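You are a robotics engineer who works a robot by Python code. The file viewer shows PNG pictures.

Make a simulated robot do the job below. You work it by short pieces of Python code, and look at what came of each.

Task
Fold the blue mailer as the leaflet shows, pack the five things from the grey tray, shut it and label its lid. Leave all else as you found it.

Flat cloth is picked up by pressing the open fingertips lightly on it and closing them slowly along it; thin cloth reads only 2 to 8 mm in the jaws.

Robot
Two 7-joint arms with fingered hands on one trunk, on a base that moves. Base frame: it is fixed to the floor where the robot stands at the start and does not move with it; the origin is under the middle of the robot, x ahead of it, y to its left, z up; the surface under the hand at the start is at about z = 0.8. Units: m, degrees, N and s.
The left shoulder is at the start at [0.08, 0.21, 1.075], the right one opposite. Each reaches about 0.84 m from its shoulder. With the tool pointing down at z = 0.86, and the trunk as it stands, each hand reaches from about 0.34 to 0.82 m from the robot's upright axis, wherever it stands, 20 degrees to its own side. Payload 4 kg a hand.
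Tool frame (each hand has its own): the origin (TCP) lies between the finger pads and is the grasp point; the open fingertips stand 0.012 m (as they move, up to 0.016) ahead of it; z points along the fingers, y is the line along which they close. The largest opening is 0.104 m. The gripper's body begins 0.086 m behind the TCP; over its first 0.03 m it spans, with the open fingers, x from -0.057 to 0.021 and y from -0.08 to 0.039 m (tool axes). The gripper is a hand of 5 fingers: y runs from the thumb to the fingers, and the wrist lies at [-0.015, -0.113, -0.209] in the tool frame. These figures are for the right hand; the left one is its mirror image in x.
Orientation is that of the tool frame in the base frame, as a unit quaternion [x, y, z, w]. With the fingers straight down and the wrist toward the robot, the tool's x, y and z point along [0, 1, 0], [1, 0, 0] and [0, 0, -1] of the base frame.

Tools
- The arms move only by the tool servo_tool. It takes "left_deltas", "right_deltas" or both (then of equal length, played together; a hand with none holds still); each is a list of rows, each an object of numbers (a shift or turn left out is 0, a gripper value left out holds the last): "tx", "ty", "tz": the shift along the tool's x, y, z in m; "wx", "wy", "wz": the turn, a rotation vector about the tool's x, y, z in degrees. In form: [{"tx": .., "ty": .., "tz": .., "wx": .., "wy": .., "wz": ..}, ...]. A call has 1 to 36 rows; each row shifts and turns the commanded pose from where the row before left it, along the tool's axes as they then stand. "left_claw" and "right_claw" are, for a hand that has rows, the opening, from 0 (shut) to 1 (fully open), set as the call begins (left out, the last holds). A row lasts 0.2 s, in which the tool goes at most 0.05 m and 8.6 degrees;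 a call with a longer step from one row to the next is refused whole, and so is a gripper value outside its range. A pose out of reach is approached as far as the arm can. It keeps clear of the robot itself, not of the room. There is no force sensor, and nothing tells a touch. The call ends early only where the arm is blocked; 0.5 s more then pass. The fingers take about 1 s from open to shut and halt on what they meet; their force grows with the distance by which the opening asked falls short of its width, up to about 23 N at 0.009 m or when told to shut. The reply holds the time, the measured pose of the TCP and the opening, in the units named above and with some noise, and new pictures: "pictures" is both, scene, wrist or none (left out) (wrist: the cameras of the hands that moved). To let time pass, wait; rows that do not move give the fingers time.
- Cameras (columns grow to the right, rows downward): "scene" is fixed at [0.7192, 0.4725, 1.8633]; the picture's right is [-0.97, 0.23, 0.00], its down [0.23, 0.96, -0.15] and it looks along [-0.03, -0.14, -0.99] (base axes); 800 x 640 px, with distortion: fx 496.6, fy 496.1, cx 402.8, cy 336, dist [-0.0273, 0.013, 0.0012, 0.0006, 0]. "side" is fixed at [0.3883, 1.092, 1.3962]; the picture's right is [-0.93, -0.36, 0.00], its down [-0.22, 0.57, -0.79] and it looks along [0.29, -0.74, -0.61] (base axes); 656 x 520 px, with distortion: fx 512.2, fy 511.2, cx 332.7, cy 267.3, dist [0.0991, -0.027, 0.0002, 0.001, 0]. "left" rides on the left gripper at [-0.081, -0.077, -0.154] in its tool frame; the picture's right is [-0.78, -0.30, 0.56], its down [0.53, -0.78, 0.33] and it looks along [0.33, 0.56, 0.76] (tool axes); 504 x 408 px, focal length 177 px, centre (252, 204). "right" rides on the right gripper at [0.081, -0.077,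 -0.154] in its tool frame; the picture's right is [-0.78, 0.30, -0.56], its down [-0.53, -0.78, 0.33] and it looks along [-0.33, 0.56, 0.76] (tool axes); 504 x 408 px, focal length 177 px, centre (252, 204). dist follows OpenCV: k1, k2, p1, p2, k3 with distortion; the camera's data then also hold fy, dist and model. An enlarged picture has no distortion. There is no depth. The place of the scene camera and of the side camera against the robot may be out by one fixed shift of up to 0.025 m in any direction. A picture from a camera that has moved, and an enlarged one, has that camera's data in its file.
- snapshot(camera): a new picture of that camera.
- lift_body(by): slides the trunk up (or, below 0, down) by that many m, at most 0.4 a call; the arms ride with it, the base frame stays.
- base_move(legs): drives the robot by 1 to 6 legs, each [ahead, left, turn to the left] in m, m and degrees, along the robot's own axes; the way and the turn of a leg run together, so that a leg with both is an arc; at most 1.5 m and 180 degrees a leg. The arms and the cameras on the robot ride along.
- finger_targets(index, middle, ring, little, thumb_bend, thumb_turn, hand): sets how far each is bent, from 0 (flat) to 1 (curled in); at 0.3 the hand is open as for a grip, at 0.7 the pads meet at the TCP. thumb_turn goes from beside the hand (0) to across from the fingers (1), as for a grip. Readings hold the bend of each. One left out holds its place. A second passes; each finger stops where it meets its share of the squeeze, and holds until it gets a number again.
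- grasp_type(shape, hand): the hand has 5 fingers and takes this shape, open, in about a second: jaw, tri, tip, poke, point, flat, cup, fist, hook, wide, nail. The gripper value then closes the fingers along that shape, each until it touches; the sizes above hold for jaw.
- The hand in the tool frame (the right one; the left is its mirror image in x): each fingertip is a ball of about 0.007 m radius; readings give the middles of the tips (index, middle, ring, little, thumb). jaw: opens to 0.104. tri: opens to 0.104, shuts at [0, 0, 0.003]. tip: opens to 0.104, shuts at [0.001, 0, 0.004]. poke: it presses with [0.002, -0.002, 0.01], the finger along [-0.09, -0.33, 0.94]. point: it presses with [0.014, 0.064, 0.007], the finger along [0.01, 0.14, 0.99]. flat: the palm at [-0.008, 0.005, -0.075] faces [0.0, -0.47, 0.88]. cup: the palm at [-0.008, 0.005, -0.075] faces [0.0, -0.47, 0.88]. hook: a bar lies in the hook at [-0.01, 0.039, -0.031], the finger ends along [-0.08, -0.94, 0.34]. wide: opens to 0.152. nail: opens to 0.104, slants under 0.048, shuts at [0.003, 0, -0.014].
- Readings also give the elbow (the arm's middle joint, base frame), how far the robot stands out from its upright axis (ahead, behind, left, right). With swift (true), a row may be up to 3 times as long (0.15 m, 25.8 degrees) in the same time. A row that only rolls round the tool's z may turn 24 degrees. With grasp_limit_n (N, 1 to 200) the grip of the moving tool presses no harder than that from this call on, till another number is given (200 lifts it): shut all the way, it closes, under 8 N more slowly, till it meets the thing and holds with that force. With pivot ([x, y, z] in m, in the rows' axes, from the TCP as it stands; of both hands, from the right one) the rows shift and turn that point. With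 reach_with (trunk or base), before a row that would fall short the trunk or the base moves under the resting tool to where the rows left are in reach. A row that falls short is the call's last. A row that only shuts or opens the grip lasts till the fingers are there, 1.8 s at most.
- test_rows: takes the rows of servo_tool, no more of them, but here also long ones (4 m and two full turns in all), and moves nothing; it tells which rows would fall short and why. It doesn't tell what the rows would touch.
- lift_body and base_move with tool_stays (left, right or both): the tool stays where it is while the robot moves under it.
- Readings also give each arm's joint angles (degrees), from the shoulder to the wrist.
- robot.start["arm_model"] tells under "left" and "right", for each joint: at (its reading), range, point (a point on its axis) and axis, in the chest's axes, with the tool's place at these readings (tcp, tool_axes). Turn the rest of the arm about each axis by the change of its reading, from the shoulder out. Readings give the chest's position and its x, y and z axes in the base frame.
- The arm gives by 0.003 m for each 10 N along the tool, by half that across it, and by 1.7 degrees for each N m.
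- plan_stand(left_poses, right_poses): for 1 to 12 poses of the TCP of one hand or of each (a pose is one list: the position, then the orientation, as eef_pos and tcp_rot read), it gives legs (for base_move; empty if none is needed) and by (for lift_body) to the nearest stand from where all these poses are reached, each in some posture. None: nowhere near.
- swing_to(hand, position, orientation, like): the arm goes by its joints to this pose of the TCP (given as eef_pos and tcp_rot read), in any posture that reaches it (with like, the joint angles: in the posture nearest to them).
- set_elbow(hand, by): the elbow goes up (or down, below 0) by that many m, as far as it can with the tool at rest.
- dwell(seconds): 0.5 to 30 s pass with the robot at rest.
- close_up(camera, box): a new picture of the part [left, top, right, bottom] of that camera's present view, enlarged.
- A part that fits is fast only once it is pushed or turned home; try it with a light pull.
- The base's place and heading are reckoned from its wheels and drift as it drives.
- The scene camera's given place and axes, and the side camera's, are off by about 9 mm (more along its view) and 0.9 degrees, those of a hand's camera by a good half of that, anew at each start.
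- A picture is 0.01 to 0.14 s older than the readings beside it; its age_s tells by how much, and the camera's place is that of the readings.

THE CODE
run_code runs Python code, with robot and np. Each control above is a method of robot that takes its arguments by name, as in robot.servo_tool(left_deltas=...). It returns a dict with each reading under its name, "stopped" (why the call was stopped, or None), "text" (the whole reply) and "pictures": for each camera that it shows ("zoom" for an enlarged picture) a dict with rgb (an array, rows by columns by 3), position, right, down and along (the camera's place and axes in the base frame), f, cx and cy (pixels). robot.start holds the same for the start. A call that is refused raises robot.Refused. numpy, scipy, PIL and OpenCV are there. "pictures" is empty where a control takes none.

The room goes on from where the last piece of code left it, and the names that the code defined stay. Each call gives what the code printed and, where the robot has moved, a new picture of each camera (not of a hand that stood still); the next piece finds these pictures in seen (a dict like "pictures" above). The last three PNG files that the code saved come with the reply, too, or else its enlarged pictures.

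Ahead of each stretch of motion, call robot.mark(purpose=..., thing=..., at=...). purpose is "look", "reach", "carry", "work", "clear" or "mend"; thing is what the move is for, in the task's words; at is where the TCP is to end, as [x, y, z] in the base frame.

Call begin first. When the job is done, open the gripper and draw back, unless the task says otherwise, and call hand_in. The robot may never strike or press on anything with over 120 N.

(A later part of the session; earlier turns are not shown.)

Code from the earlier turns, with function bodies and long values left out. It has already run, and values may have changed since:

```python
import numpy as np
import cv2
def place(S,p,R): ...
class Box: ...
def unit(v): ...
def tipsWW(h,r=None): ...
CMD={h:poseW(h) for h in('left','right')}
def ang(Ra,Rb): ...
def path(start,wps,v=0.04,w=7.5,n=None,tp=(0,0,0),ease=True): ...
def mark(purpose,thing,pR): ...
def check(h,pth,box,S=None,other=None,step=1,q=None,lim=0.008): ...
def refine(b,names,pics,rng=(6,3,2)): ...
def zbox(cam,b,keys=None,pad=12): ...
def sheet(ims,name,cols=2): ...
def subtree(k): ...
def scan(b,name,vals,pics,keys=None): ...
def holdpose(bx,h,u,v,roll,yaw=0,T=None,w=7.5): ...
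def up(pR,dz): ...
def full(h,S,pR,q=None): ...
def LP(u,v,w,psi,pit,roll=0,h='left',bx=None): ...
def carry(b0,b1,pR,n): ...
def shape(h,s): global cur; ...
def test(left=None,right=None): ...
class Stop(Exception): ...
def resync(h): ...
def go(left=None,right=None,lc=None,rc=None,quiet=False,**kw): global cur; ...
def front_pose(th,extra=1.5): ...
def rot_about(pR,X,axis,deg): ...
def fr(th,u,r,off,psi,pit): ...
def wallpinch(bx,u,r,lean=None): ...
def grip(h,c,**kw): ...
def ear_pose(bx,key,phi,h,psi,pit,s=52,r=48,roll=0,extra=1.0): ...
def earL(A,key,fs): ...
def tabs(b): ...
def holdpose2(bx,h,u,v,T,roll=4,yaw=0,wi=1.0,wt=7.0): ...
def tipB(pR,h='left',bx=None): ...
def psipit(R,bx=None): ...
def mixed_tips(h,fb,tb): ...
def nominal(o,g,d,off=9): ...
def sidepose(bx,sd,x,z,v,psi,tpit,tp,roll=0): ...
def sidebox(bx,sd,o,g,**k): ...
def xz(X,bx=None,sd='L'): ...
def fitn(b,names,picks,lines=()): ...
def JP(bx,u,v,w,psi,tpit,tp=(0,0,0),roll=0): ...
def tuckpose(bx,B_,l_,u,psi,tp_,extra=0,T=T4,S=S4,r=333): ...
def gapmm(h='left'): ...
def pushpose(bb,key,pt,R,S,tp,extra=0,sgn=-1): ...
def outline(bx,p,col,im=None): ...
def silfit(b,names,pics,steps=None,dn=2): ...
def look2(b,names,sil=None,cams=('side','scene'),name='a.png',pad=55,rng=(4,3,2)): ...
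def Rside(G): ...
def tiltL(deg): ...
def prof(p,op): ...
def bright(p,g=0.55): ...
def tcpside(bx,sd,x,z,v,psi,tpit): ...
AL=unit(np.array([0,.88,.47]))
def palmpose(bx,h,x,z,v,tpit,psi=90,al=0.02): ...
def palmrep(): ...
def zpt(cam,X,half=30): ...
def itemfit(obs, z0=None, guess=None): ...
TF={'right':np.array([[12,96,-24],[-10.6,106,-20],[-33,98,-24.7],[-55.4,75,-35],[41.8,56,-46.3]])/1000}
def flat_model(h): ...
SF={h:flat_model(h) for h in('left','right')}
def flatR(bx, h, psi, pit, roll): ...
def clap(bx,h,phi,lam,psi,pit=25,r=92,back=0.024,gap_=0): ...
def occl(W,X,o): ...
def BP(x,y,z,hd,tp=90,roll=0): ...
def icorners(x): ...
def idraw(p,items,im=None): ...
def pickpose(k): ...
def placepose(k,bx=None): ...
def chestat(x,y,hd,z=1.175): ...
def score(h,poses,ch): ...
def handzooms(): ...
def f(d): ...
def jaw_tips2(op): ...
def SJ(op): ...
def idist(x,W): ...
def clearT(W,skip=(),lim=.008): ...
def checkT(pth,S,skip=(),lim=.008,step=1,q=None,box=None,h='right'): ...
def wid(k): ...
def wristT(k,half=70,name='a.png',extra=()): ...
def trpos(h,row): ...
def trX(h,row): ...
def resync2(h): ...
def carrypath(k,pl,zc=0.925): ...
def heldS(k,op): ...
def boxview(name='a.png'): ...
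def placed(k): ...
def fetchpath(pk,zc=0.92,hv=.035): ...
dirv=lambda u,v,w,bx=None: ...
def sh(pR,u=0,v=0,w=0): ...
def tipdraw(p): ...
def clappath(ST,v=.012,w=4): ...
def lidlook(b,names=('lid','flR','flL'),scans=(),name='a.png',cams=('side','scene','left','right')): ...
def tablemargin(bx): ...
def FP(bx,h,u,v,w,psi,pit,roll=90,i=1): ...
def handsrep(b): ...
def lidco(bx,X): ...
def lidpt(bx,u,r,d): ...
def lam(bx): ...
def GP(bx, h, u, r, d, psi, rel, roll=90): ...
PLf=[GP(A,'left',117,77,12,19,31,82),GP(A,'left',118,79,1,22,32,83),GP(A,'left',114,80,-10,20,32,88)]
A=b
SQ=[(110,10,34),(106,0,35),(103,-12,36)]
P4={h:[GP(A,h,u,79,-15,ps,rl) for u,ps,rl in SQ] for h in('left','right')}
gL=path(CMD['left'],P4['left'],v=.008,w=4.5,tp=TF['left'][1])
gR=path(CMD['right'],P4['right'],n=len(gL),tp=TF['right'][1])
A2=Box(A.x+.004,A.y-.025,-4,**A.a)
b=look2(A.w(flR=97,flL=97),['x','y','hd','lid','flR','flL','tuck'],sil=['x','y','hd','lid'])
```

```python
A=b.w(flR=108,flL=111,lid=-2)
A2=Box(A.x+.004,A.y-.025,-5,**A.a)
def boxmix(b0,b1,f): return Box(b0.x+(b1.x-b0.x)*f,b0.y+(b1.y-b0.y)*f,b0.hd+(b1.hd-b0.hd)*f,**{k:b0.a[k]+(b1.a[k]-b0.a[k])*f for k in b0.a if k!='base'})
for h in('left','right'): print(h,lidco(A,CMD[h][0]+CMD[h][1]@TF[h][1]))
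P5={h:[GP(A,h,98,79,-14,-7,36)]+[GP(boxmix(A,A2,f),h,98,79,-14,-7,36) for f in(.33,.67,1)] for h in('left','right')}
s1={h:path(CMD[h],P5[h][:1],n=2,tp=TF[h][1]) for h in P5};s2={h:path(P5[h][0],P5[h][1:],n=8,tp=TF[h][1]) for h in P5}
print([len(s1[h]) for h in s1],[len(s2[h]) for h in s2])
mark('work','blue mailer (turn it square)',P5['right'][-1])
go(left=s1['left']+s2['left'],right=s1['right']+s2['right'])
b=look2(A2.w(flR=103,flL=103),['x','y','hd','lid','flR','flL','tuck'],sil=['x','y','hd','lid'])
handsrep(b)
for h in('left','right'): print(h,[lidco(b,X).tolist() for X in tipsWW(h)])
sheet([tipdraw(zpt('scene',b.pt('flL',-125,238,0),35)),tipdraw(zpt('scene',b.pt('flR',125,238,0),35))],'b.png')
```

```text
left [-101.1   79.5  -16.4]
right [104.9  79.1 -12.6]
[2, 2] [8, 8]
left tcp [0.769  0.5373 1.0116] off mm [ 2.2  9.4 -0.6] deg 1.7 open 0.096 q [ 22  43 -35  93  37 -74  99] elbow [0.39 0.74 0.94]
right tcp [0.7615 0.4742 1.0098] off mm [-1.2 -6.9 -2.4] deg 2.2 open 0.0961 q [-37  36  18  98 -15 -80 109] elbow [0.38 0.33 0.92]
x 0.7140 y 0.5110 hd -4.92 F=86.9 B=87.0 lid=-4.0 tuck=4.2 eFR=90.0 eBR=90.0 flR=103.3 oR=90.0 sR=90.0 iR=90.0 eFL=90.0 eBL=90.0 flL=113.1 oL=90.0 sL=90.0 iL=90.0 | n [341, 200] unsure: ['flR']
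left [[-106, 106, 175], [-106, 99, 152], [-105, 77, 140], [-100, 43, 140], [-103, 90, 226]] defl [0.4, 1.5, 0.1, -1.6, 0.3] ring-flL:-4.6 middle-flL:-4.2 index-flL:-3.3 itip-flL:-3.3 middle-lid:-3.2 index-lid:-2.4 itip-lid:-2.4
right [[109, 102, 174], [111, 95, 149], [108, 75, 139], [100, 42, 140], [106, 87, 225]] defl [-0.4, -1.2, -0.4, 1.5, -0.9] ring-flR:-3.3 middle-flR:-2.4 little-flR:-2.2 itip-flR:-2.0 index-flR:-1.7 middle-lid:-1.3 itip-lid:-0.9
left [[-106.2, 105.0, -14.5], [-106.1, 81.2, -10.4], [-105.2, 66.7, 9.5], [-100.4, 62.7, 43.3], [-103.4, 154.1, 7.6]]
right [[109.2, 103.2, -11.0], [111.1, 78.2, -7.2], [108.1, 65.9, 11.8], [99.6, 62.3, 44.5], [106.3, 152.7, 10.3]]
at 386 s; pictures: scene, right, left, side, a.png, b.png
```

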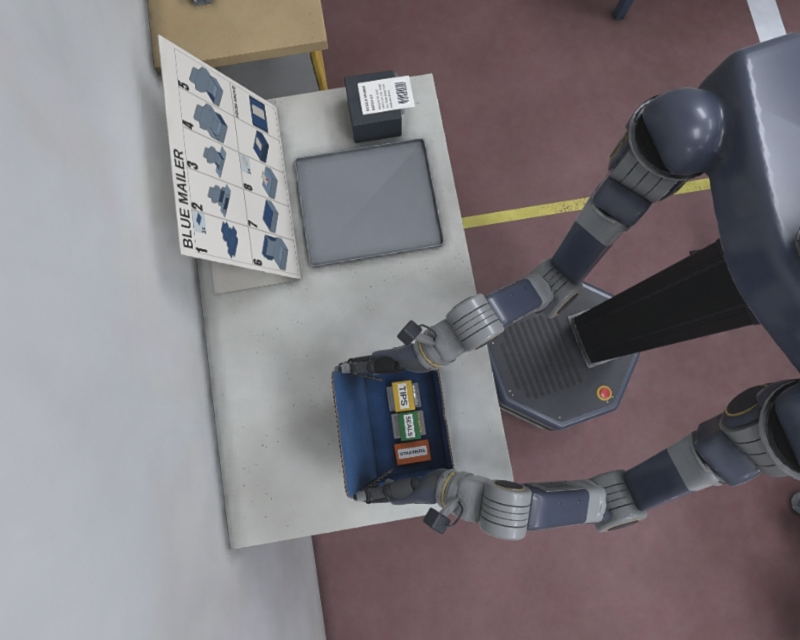

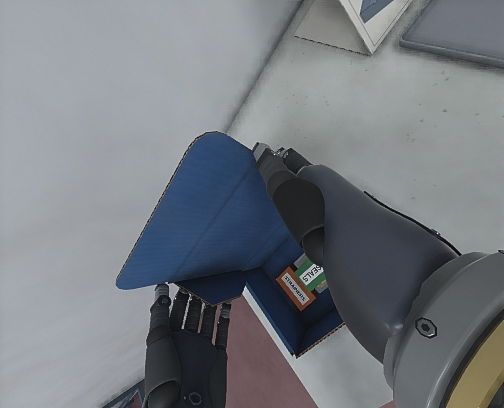

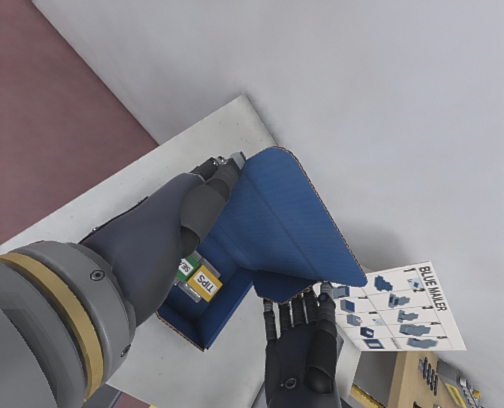

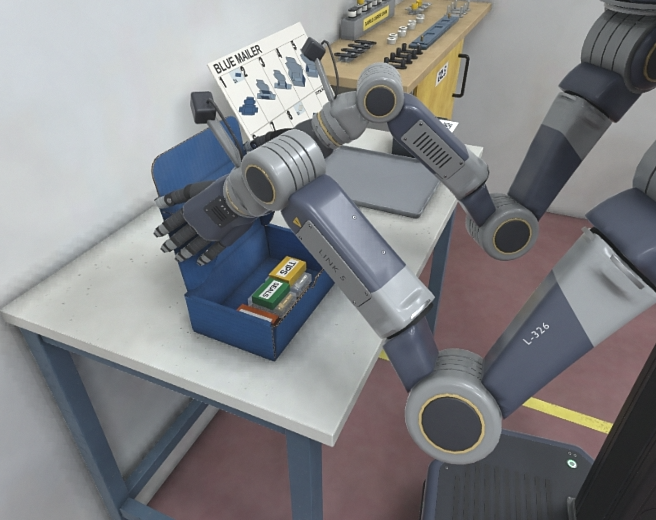

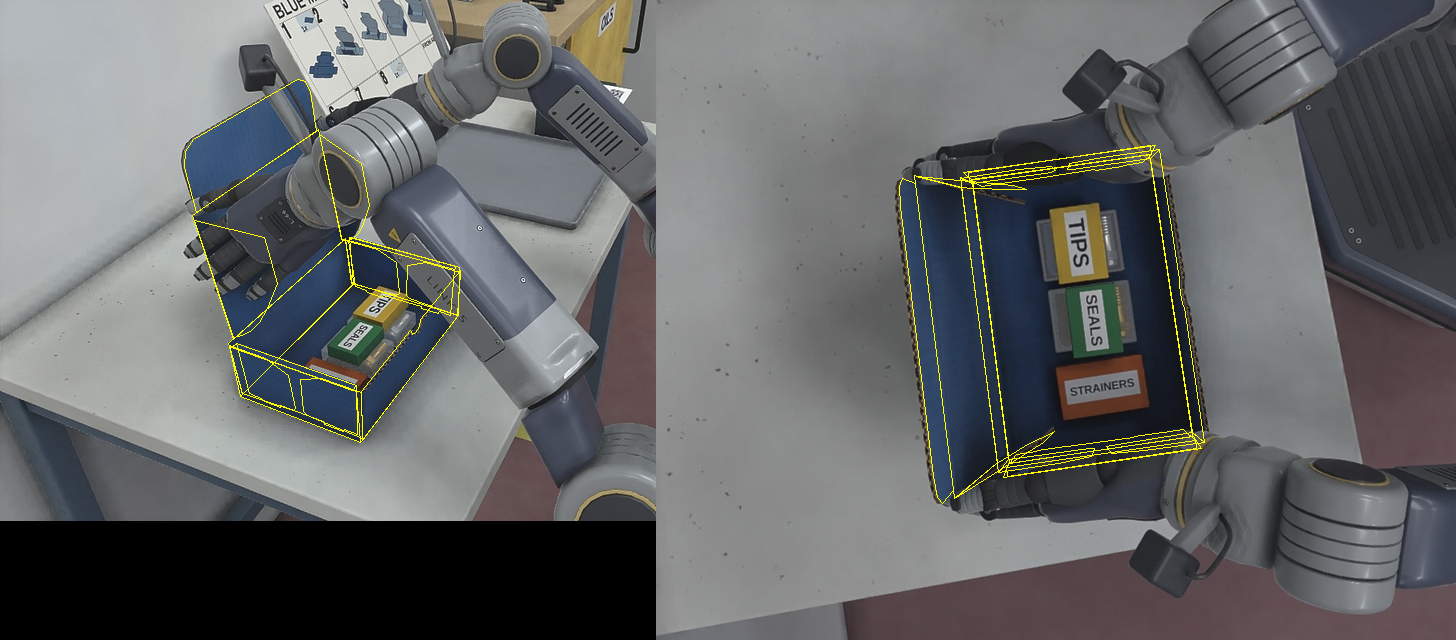

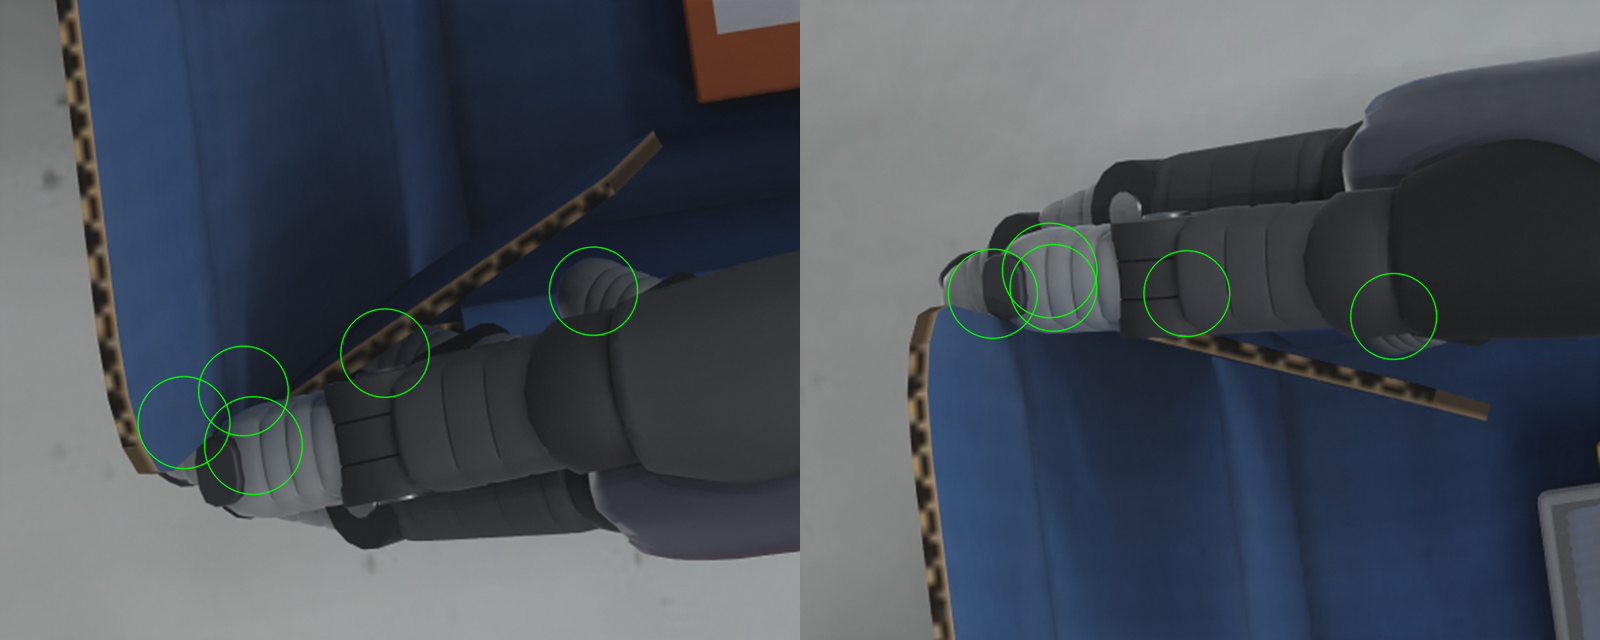

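```python
A=b.w(flR=112)
HG=lidpt(A,0,0,0);UX=unit(dirv(1000,0,0));print(np.round(A.B(HG),1),lam(A))
def lidrot(pR,dl,dr=0,drel=0,h='right'):
    r=A.frames()['lid'][0][:,1];p=(pR[0]+r*dr/1000,pR[1]);p=rot_about(p,p[0]+p[1]@TF[h][1],UX,-drel);return rot_about(p,HG,UX,dl)
STP=[(4,-3,0),(15,-3,0),(28,-2,0),(38,-1,0),(47,0,2)]
P6={h:[lidrot(CMD[h],*s_,h=h) for s_ in STP] for h in('left','right')}
for h in P6:
    print([np.round(A.B(p[0]+p[1]@TF[h][1])).tolist() for p in P6[h]])
    check(h,P6[h],[A.w(lid=A.a['lid']+s_[0]) for s_ in STP],S=SF[h][np.isin(SF[h][:,4],[3,5,6,7])],lim=.02)
gL=path(CMD['left'],P6['left'],v=.008,w=4,tp=TF['left'][1]);gR=path(CMD['right'],P6['right'],n=len(gL),w=4,tp=TF['right'][1]);print(len(gL),len(gR))
print(test(gL,gR))
```

```text
[-0.  78.7 72.4] -6.963073625738176
[[-96.0, 94.0, 148.0], [-96.0, 79.0, 150.0], [-96.0, 61.0, 149.0], [-96.0, 48.0, 145.0], [-96.0, 36.0, 140.0]]
0 [ 23  38 -35  96  37 -69  96]  little-flL:-7.2 
1 [ 29  25 -37 103  36 -57  86]  little-flL:-7.2 
2 [ 36   9 -39 105  46 -41  61]  little-flL:-7.2 
3 [ 40   0 -39 101  70 -33  28]  little-flL:-7.2 
4 [ 42  -4 -38  96  92 -34   0]  little-flL:-7.2 palm-F:9.9 palm-sL:10.6 palm-iL:11.2 little-sL:12.3 little-iL:12.9 palm-oL:14.5 
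[[100.0, 93.0, 148.0], [100.0, 79.0, 149.0], [100.0, 61.0, 148.0], [100.0, 47.0, 145.0], [100.0, 36.0, 140.0]]
0 [-38  31  18 100 -14 -73 110]  little-flR:-4.7 
1 [-43  20  17 105 -21 -58 116]  little-flR:-4.7 
2 [-48   7  16 105 -39 -40 132]  little-flR:-4.7 
3 [-51   1  15 100 -67 -30 159]  little-flR:-4.7 
4 [ 46 -10 -75  99 -90 -19 171] IK!0.014 little-flR:-4.5 palm-sR:8.6 palm-iR:9.5 palm-F:9.7 little-sR:10.4 little-iR:11.4 palm-oR:12.0 
13 13
right hand would fall short: row 12 (row 12: joint 7 at its end (1 is at the shoulder); short by 0.005 m and 2.0 degrees; another posture of the arm reaches the last pose; with reach_with the robot looks for a place from which the rows are in reach)
False
at 386 s; pictures: scene, side
```

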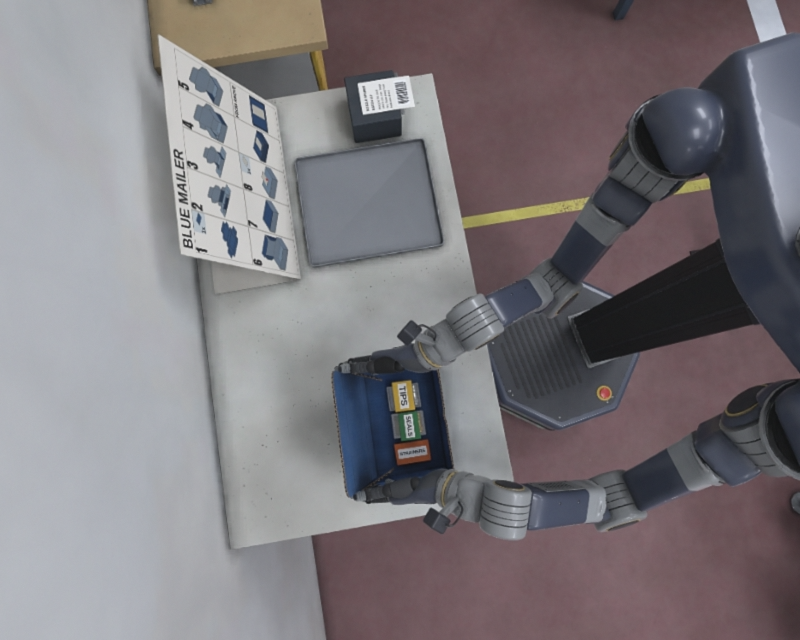

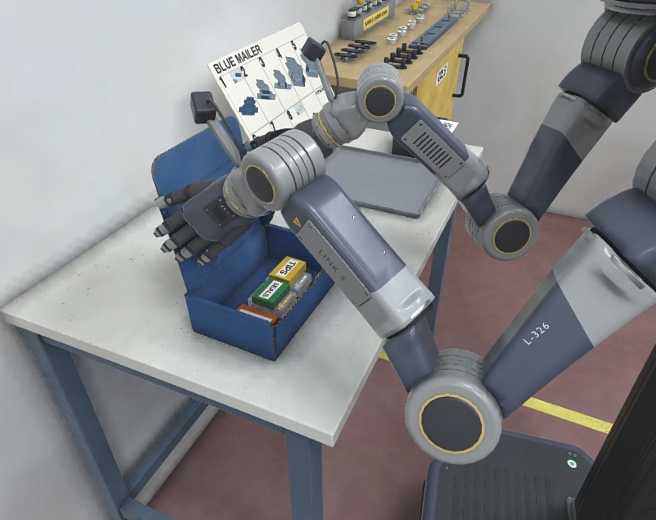

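```python
def lidrot2(pR,h,dl,dr=0,drel=0,dpsi=0,du=0,dd=0):
    sg=1 if h=='right' else -1;F_=A.frames()['lid'][0];r=F_[:,1];n=F_[:,2]
    p=(pR[0]+r*dr/1000+UX*sg*du/1000+n*dd/1000,pR[1]);c=p[0]+p[1]@(TF[h][1]-AL*.014)
    p=rot_about(p,c,r,sg*dpsi);p=rot_about(p,c,UX,-drel);return rot_about(p,HG,UX,dl)
STP=[(4,-3,0,0),(15,-3,0,1),(30,-2,2,6)]
G0={h:CMD[h] for h in CMD}
P6={h:[lidrot2(G0[h],h,*s_) for s_ in STP] for h in('left','right')}
for h in P6: check(h,P6[h],[A.w(lid=A.a['lid']+s_[0]) for s_ in STP],S=SF[h][np.isin(SF[h][:,4],[3,5,6,7])],lim=.02)
gL=path(CMD['left'],P6['left'],v=.007,w=3.6,tp=TF['left'][1]);gR=path(CMD['right'],P6['right'],n=len(gL),w=4,tp=TF['right'][1]);print(len(gL),len(gR))
mark('work','lid of the blue mailer',P6['right'][-1])
go(left=gL,right=gR)
b=look2(A.w(lid=A.a['lid']+28,flR=108,flL=108),['x','y','hd','lid','flR','flL','tuck'],sil=['x','y','hd','lid'])
handsrep(b)
for h in('left','right'): print(h,[lidco(b,X).tolist() for X in tipsWW(h)])
pw=[zbox(c,b,None,pad=10) for c in ('left','right')]
sheet([bright(p,.65) for p in pw]+[b.draw(bright(p,.65)) for p in pw],'b.png')
```

```text
0 [ 23  38 -35  96  37 -69  96]  little-flL:-7.2 
1 [ 29  25 -37 102  37 -57  84]  little-flL:-7.1 
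2 [ 39  11 -39 103  56 -47  51]  little-flL:-3.3 
0 [-38  31  18 100 -14 -73 110]  little-flR:-4.7 
1 [-42  19  17 106 -19 -58 114]  little-flR:-4.0 
2 [-44   5  16 108 -25 -37 119]  little-flR:-0.2 
10 10
left tcp [0.6984 0.548  0.9785] off mm [2.3 9.  1.3] deg 2.6 open 0.0 q [ 37  10 -36 104  52 -47  52] elbow [0.24 0.67 0.88]
right tcp [0.6923 0.4722 0.9774] off mm [  1.2 -10.1   0.3] deg 2.4 open 0.0001 q [-44   4  14 109 -29 -38 121] elbow [0.27 0.22 0.88]
x 0.7139 y 0.5102 hd -4.77 F=86.9 B=87.0 lid=22.7 tuck=-0.8 eFR=90.0 eBR=90.0 flR=113.5 oR=90.0 sR=90.0 iR=90.0 eFL=90.0 eBL=90.0 flL=111.8 oL=90.0 sL=90.0 iL=90.0 | n [348, 226] unsure: []
left [[-108, 53, 174], [-108, 57, 150], [-106, 43, 132], [-107, 14, 115], [-105, 13, 213]] defl [-1.0, -0.2, 1.5, -1.6, 0.3] middle-flL:-3.8 itip-flL:-3.7 itip-lid:-3.1 middle-lid:-2.8 index-flL:-2.2 index-lid:-1.2 ring-flL:-0.9
right [[110, 52, 174], [110, 57, 149], [106, 44, 131], [107, 14, 114], [109, 15, 211]] defl [-0.2, 1.7, 5.7, 1.4, -0.5] itip-flR:-0.6 middle-flR:-0.4 itip-lid:0.0 middle-lid:0.4 index-flR:1.4 index-lid:2.5 ring-flR:2.8
left [[-107.5, 104.2, -9.8], [-108.4, 80.6, -6.0], [-106.5, 68.0, 13.4], [-106.5, 61.5, 47.1], [-104.7, 154.0, 14.3]]
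right [[110.4, 104.7, -9.5], [110.1, 79.3, -5.4], [105.7, 66.5, 13.3], [106.8, 60.8, 47.4], [109.2, 152.0, 13.9]]
at 389 s; pictures: scene, right, left, side, a.png, b.png
```

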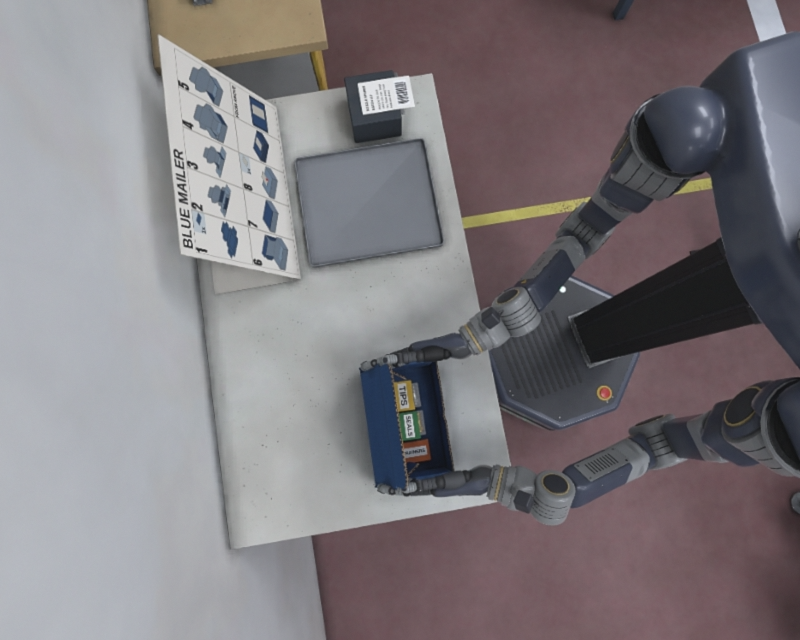

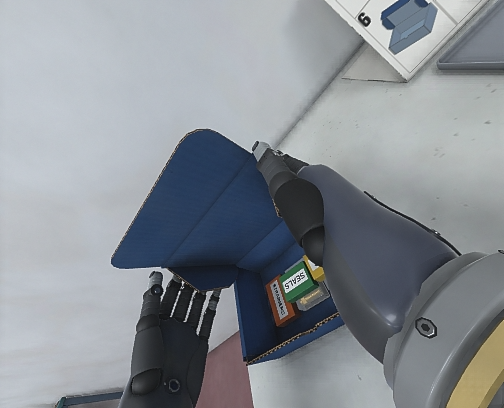

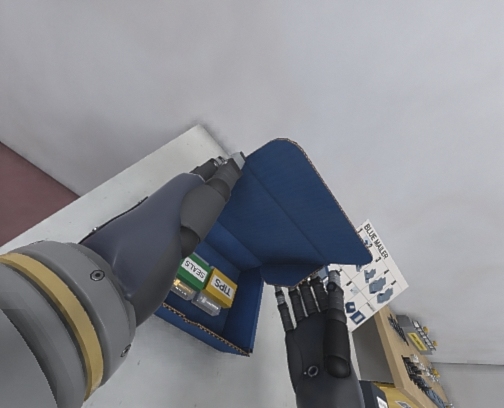

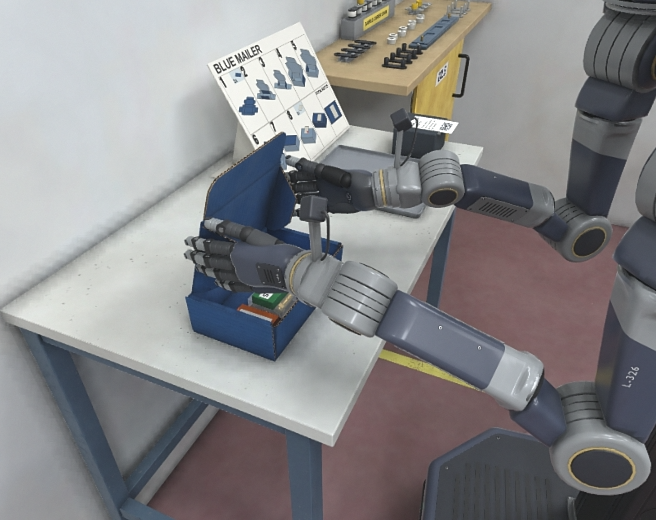

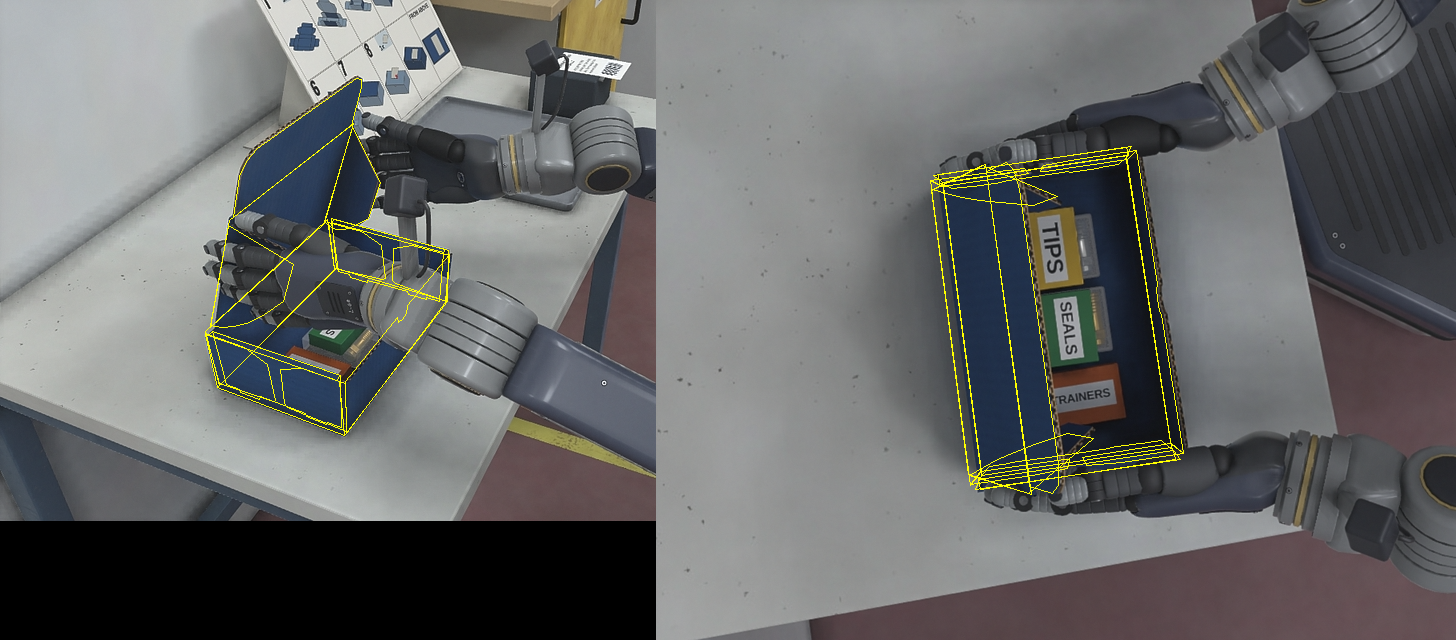

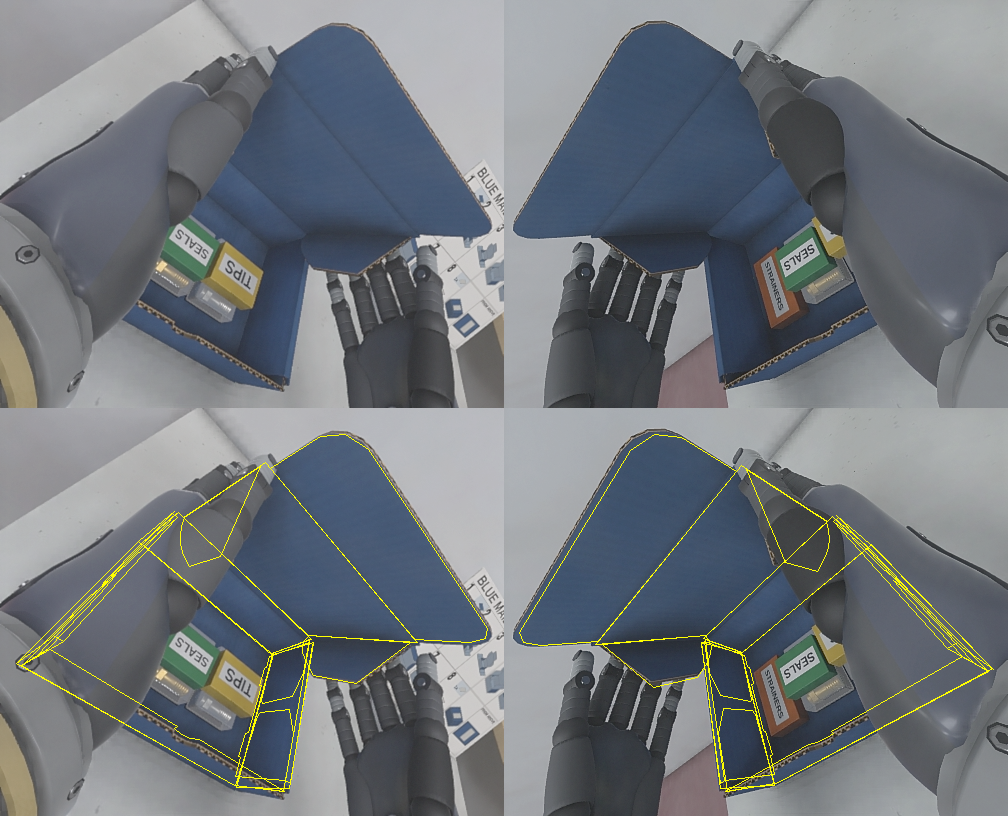

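```python
A=b.w(flR=114,flL=116,tuck=1)
def atlam(bx,l,**k): return bx.w(lid=l+90-bx.a['B'],**k)
for h in('left','right'): print(h,lidco(A,CMD[h][0]+CMD[h][1]@TF[h][1]),ang(CMD[h][1],GP(A,h,98,77,-9,-1,36)[1]))
SB=[(30,100,-10,8,39,108),(38,101,-12,20,44,96),(45,101,-13,34,48,89)]
P7={h:[GP(atlam(A,l),h,u-(1.5 if h=='left' else -1.5),78,d,ps,rl) for l,u,d,ps,rl,f in SB] for h in('left','right')}
for h in P7: check(h,P7[h],[atlam(A,l,flR=f,flL=f) for l,u,d,ps,rl,f in SB],S=SF[h],lim=.012)
gL=path(CMD['left'],P7['left'],v=.007,w=4.5,tp=TF['left'][1]);gR=path(CMD['right'],P7['right'],n=len(gL),w=4.5,tp=TF['right'][1]);print(len(gL),len(gR))
print(test(gL,gR))
```

```text
left [-95.2  77.4  -6.5] 3.35322520580746
right [98.3 77.5 -5.7] 3.345998135199173
0 [ 42  11 -35  99  70 -55  31]  middle-flL:-8.0 thumb-tuck:-8.0 middle-lid:-7.8 index-lid:-7.3 ring-flL:-7.2 index-flL:-6.6 itip-lid:-4.4 
1 [ 45  16 -34  94  77 -65  17]  ring-flL:-5.3 thumb-tuck:-4.8 middle-flL:-4.5 middle-lid:-4.5 index-lid:-2.1 index-flL:-2.0 ring-lid:0.5 
2 [ 47  22 -35  89  79 -74   5]  thumb-tuck:-1.6 ring-flL:-1.2 middle-lid:-0.8 middle-flL:-0.4 ring-lid:1.5 index-lid:2.5 index-flL:2.7 
0 [-40  -1  16 110  -5 -29  96]  middle-flR:-6.6 middle-lid:-6.1 ring-flR:-5.4 thumb-tuck:-5.2 index-flR:-5.1 index-lid:-4.3 itip-lid:-3.9 
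1 [-39  -4  23 112  24 -32  60]  middle-flR:-2.4 middle-lid:-2.3 ring-flR:-2.3 thumb-tuck:-2.0 index-flR:0.1 index-lid:0.4 ring-lid:1.9 
2 [-38  -4  29 113  39 -45  35]  thumb-tuck:0.8 middle-lid:0.9 middle-flR:1.3 ring-flR:1.8 index-lid:4.2 ring-lid:4.2 index-flR:4.6 
10 10
every row is in reach
True
at 389 s; pictures: scene, side
```

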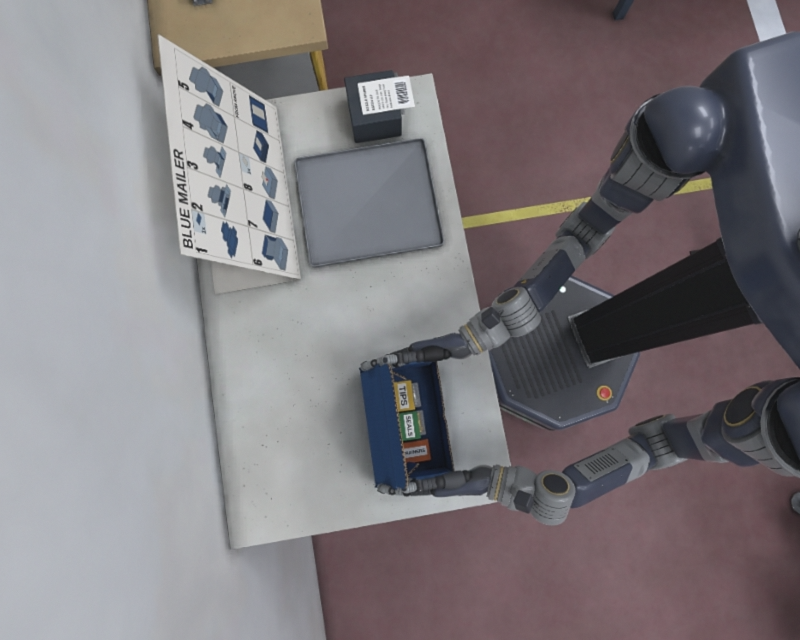

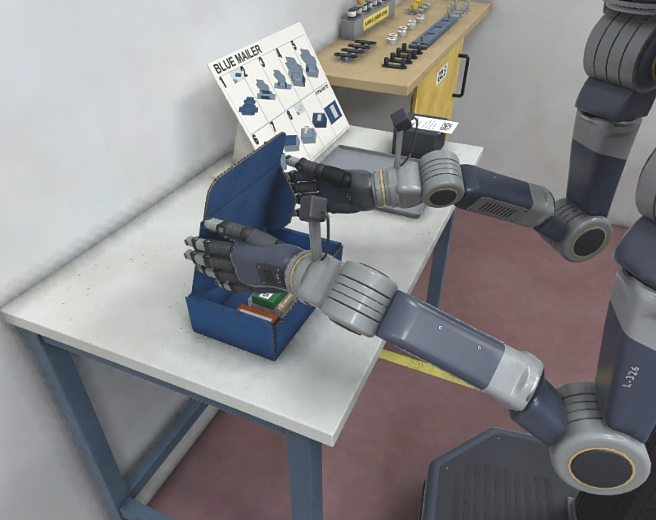

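```python
SB=[(30,98.5,-10,8,39,108),(38,99,-12,20,44,96),(45,98.5,-13,34,48,89)]
P7={h:[GP(atlam(A,l),h,u-(1.5 if h=='left' else -1.5),78,d,ps,rl) for l,u,d,ps,rl,f in SB] for h in('left','right')}
gL=path(CMD['left'],P7['left'],v=.007,w=4.5,tp=TF['left'][1]);gR=path(CMD['right'],P7['right'],n=len(gL),w=4.5,tp=TF['right'][1])
mark('work','lid of the blue mailer',P7['right'][-1])
go(left=gL,right=gR)
b=look2(atlam(A,44,flR=89,flL=89),['x','y','hd','lid','tuck'],sil=['x','y','hd','lid'])
handsrep(b);print(lam(b))
for h in('left','right'): print(h,[lidco(b,X).tolist() for X in tipsWW(h)])
pw=[zbox(c,b,None,pad=10) for c in ('left','right')]
sheet([bright(p,.65) for p in pw]+[b.draw(bright(p,.65)) for p in pw],'b.png')
```

```text
left tcp [0.6464 0.5852 0.9335] off mm [-1.8  1.   2.8] deg 1.0 open 0.0957 q [ 49  20 -37  91  79 -73   6] elbow [0.27 0.72 0.89]
right tcp [0.6371 0.4396 0.9327] off mm [ 0.5 -5.6  2. ] deg 1.4 open 0.0001 q [-38  -5  29 114  38 -43  36] elbow [0.23 0.19 0.88]
x 0.7095 y 0.5089 hd -4.53 F=86.9 B=87.0 lid=37.2 tuck=0.6 eFR=90.0 eBR=90.0 flR=89.0 oR=90.0 sR=90.0 iR=90.0 eFL=90.0 eBL=90.0 flL=89.0 oL=90.0 sL=90.0 iL=90.0 | n [348, 367] unsure: []
left [[-100, 26, 163], [-105, 38, 143], [-113, 28, 121], [-133, 4, 104], [-101, -18, 192]] defl [-5.8, -5.1, 0.4, -1.6, -0.7] index-flL:-8.0 itip-flL:-8.0 itip-lid:-7.8 middle-flL:-7.5 middle-lid:-7.4 index-lid:-7.1 ring-flL:0.2
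right [[101, 27, 163], [107, 38, 140], [115, 27, 120], [138, 8, 105], [105, -17, 193]] defl [-2.2, -0.8, 5.2, -3.4, -0.5] itip-lid:-7.0 itip-flR:-6.7 middle-flR:-5.0 index-flR:-4.9 middle-lid:-4.9 index-lid:-3.4 thumb-tuck:2.3
34.22403317810874
left [[-99.7, 104.6, -7.8], [-104.8, 81.0, -5.6], [-113.3, 68.9, 14.7], [-132.7, 67.6, 43.9], [-101.4, 153.7, 12.9]]
right [[100.9, 103.7, -8.0], [106.7, 78.4, -4.4], [114.6, 68.8, 16.3], [138.3, 66.6, 40.2], [104.6, 153.5, 11.0]]
at 391 s; pictures: scene, right, left, side, a.png, b.png
```

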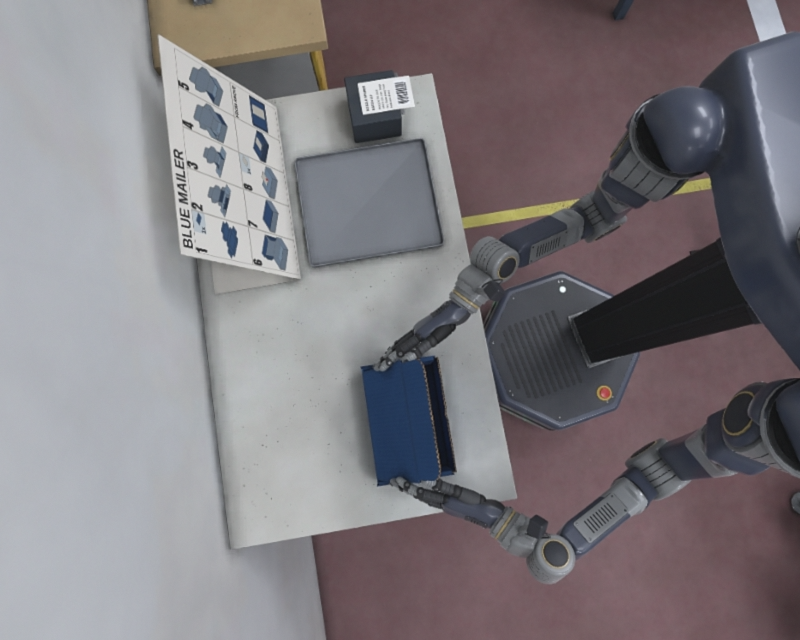

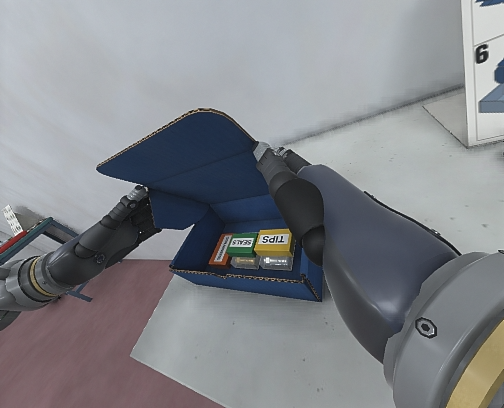

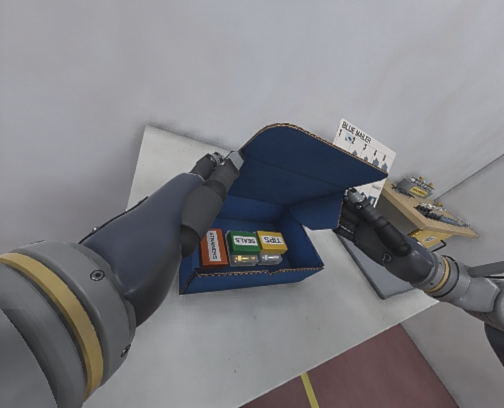

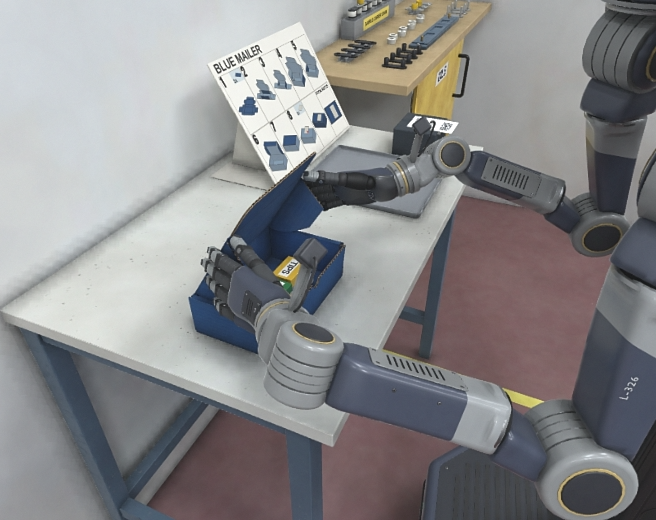

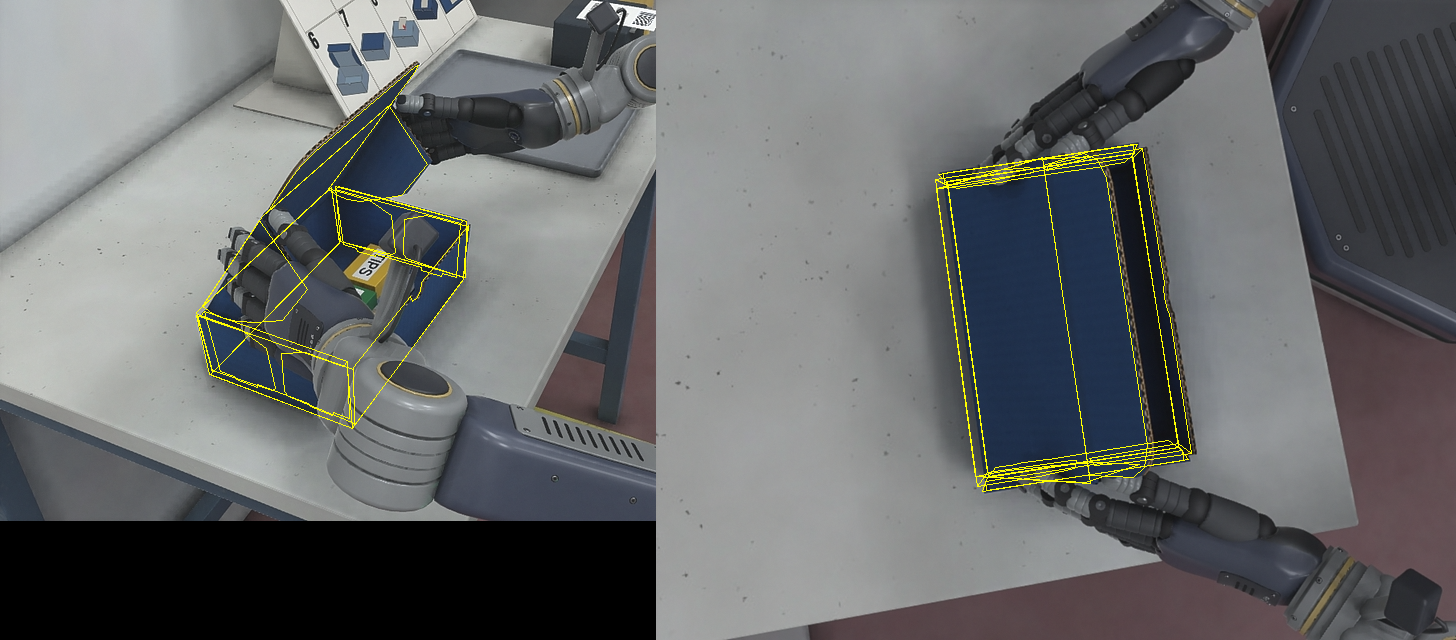

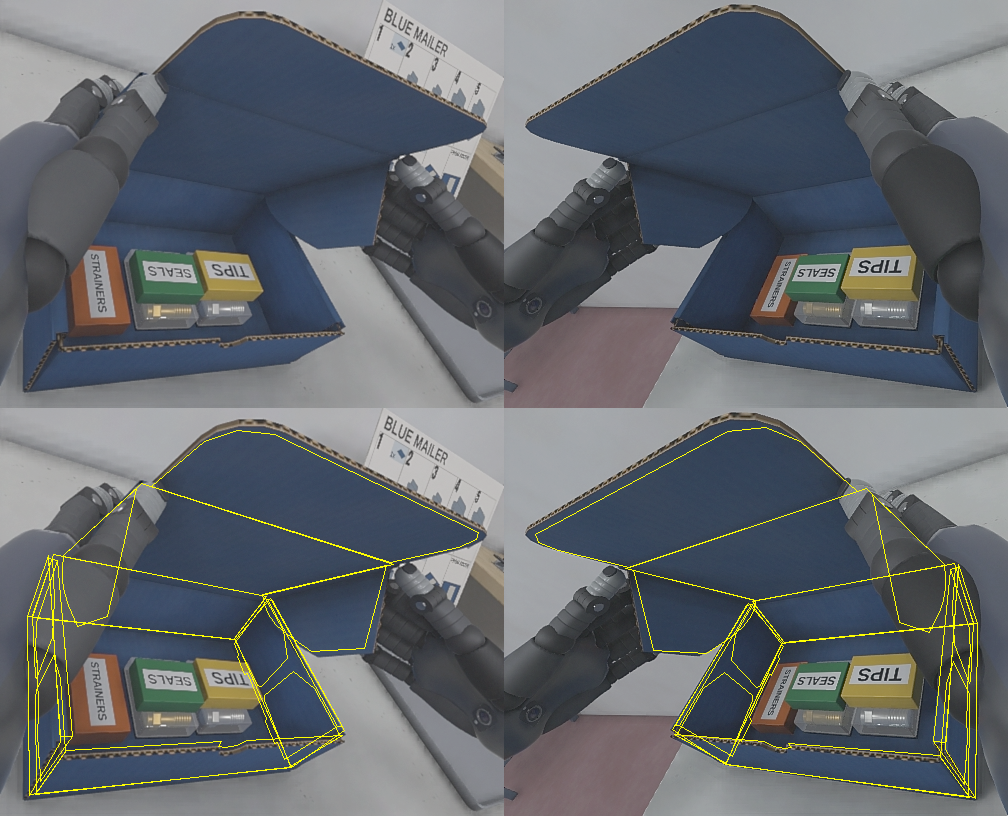

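```python
A=b
zs=[zpt('left',A.W(108,35,72),22),zpt('right',A.W(-108,35,72),22),zpt('side',A.W(108,35,72),25),zpt('scene',A.W(108,30,72),25)]
big=lambda p,f:cv2.resize(bright(p,.5)['rgb'],None,fx=f,fy=f,interpolation=cv2.INTER_CUBIC)
sheet([big(zs[0],1.5),big(zs[1],1.5),big(zs[2],1.15),big(zs[3],.94)],'a.png')
b2=refine(A,['lid','tuck','flR','flL','B'],[zbox(c,A,None,pad=10) for c in ('side','scene','left','right')],rng=(4,3,2))
```

```text
x 0.7095 y 0.5089 hd -4.53 F=86.9 B=91.4 lid=31.1 tuck=1.7 eFR=90.0 eBR=90.0 flR=87.9 oR=90.0 sR=90.0 iR=90.0 eFL=90.0 eBL=90.0 flL=83.8 oL=90.0 sL=90.0 iL=90.0 | n [372, 491, 394, 445] unsure: []
at 391 s; pictures: a.png
```

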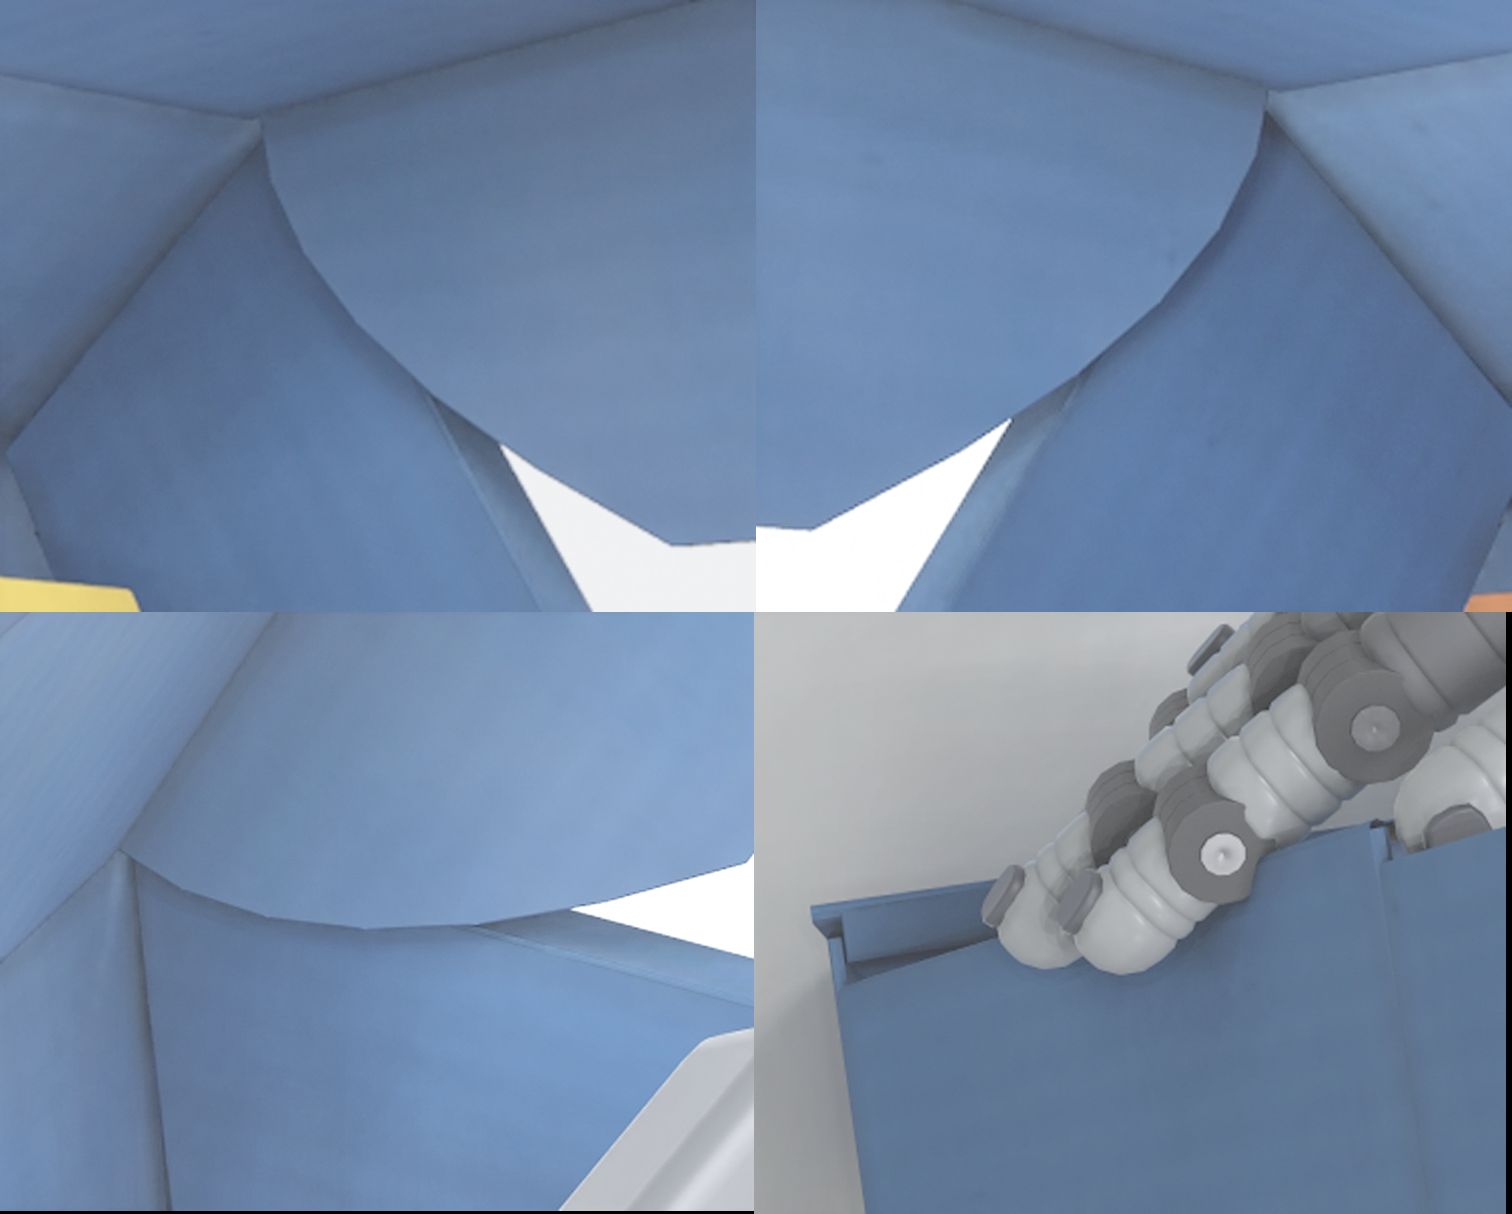

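```python
A=b.w(B=89,lid=34.2,tuck=1,flR=87,flL=86)
def tagd(bb,W,key,tags): 
    m=np.isin(W[:,4],tags);return bb.dist(W[m])[key].min()*1000
res=[]
for ps in(25,34,45,55):
  for rl in(30,40,48,58):
    for ro in(90,98,106,114):
        p,R=GP(A,'right',100,78,-10,ps,rl,ro);p=lidpt(A,94,144,10.5)-R@TF['right'][4]
        W=place(SF['right'],p,R);D=A.dist(W);fm=np.isin(W[:,4],[0,1,2,3,8]);tm=W[:,4]==4
        hook=min(D['lid'][fm].min(),D['flR'][fm].min())*1000
        if -4<hook<6: print(ps,rl,ro,'hook %.1f'%hook,'thumb-flap %.1f'%(D['flR'][tm].min()*1000),'thumb-tuck30 %.1f'%tagd(A.w(tuck=30),W,'tuck',[4]),'wall %.1f'%(min(D['sR'].min(),D['oR'].min())*1000),[lidco(A,p+R@t).round().tolist() for t in TF['right'][:3]],'turn',round(ang(R,CMD['right'][1])))
```

```text
at 391 s; pictures: none, as the robot has not moved
```

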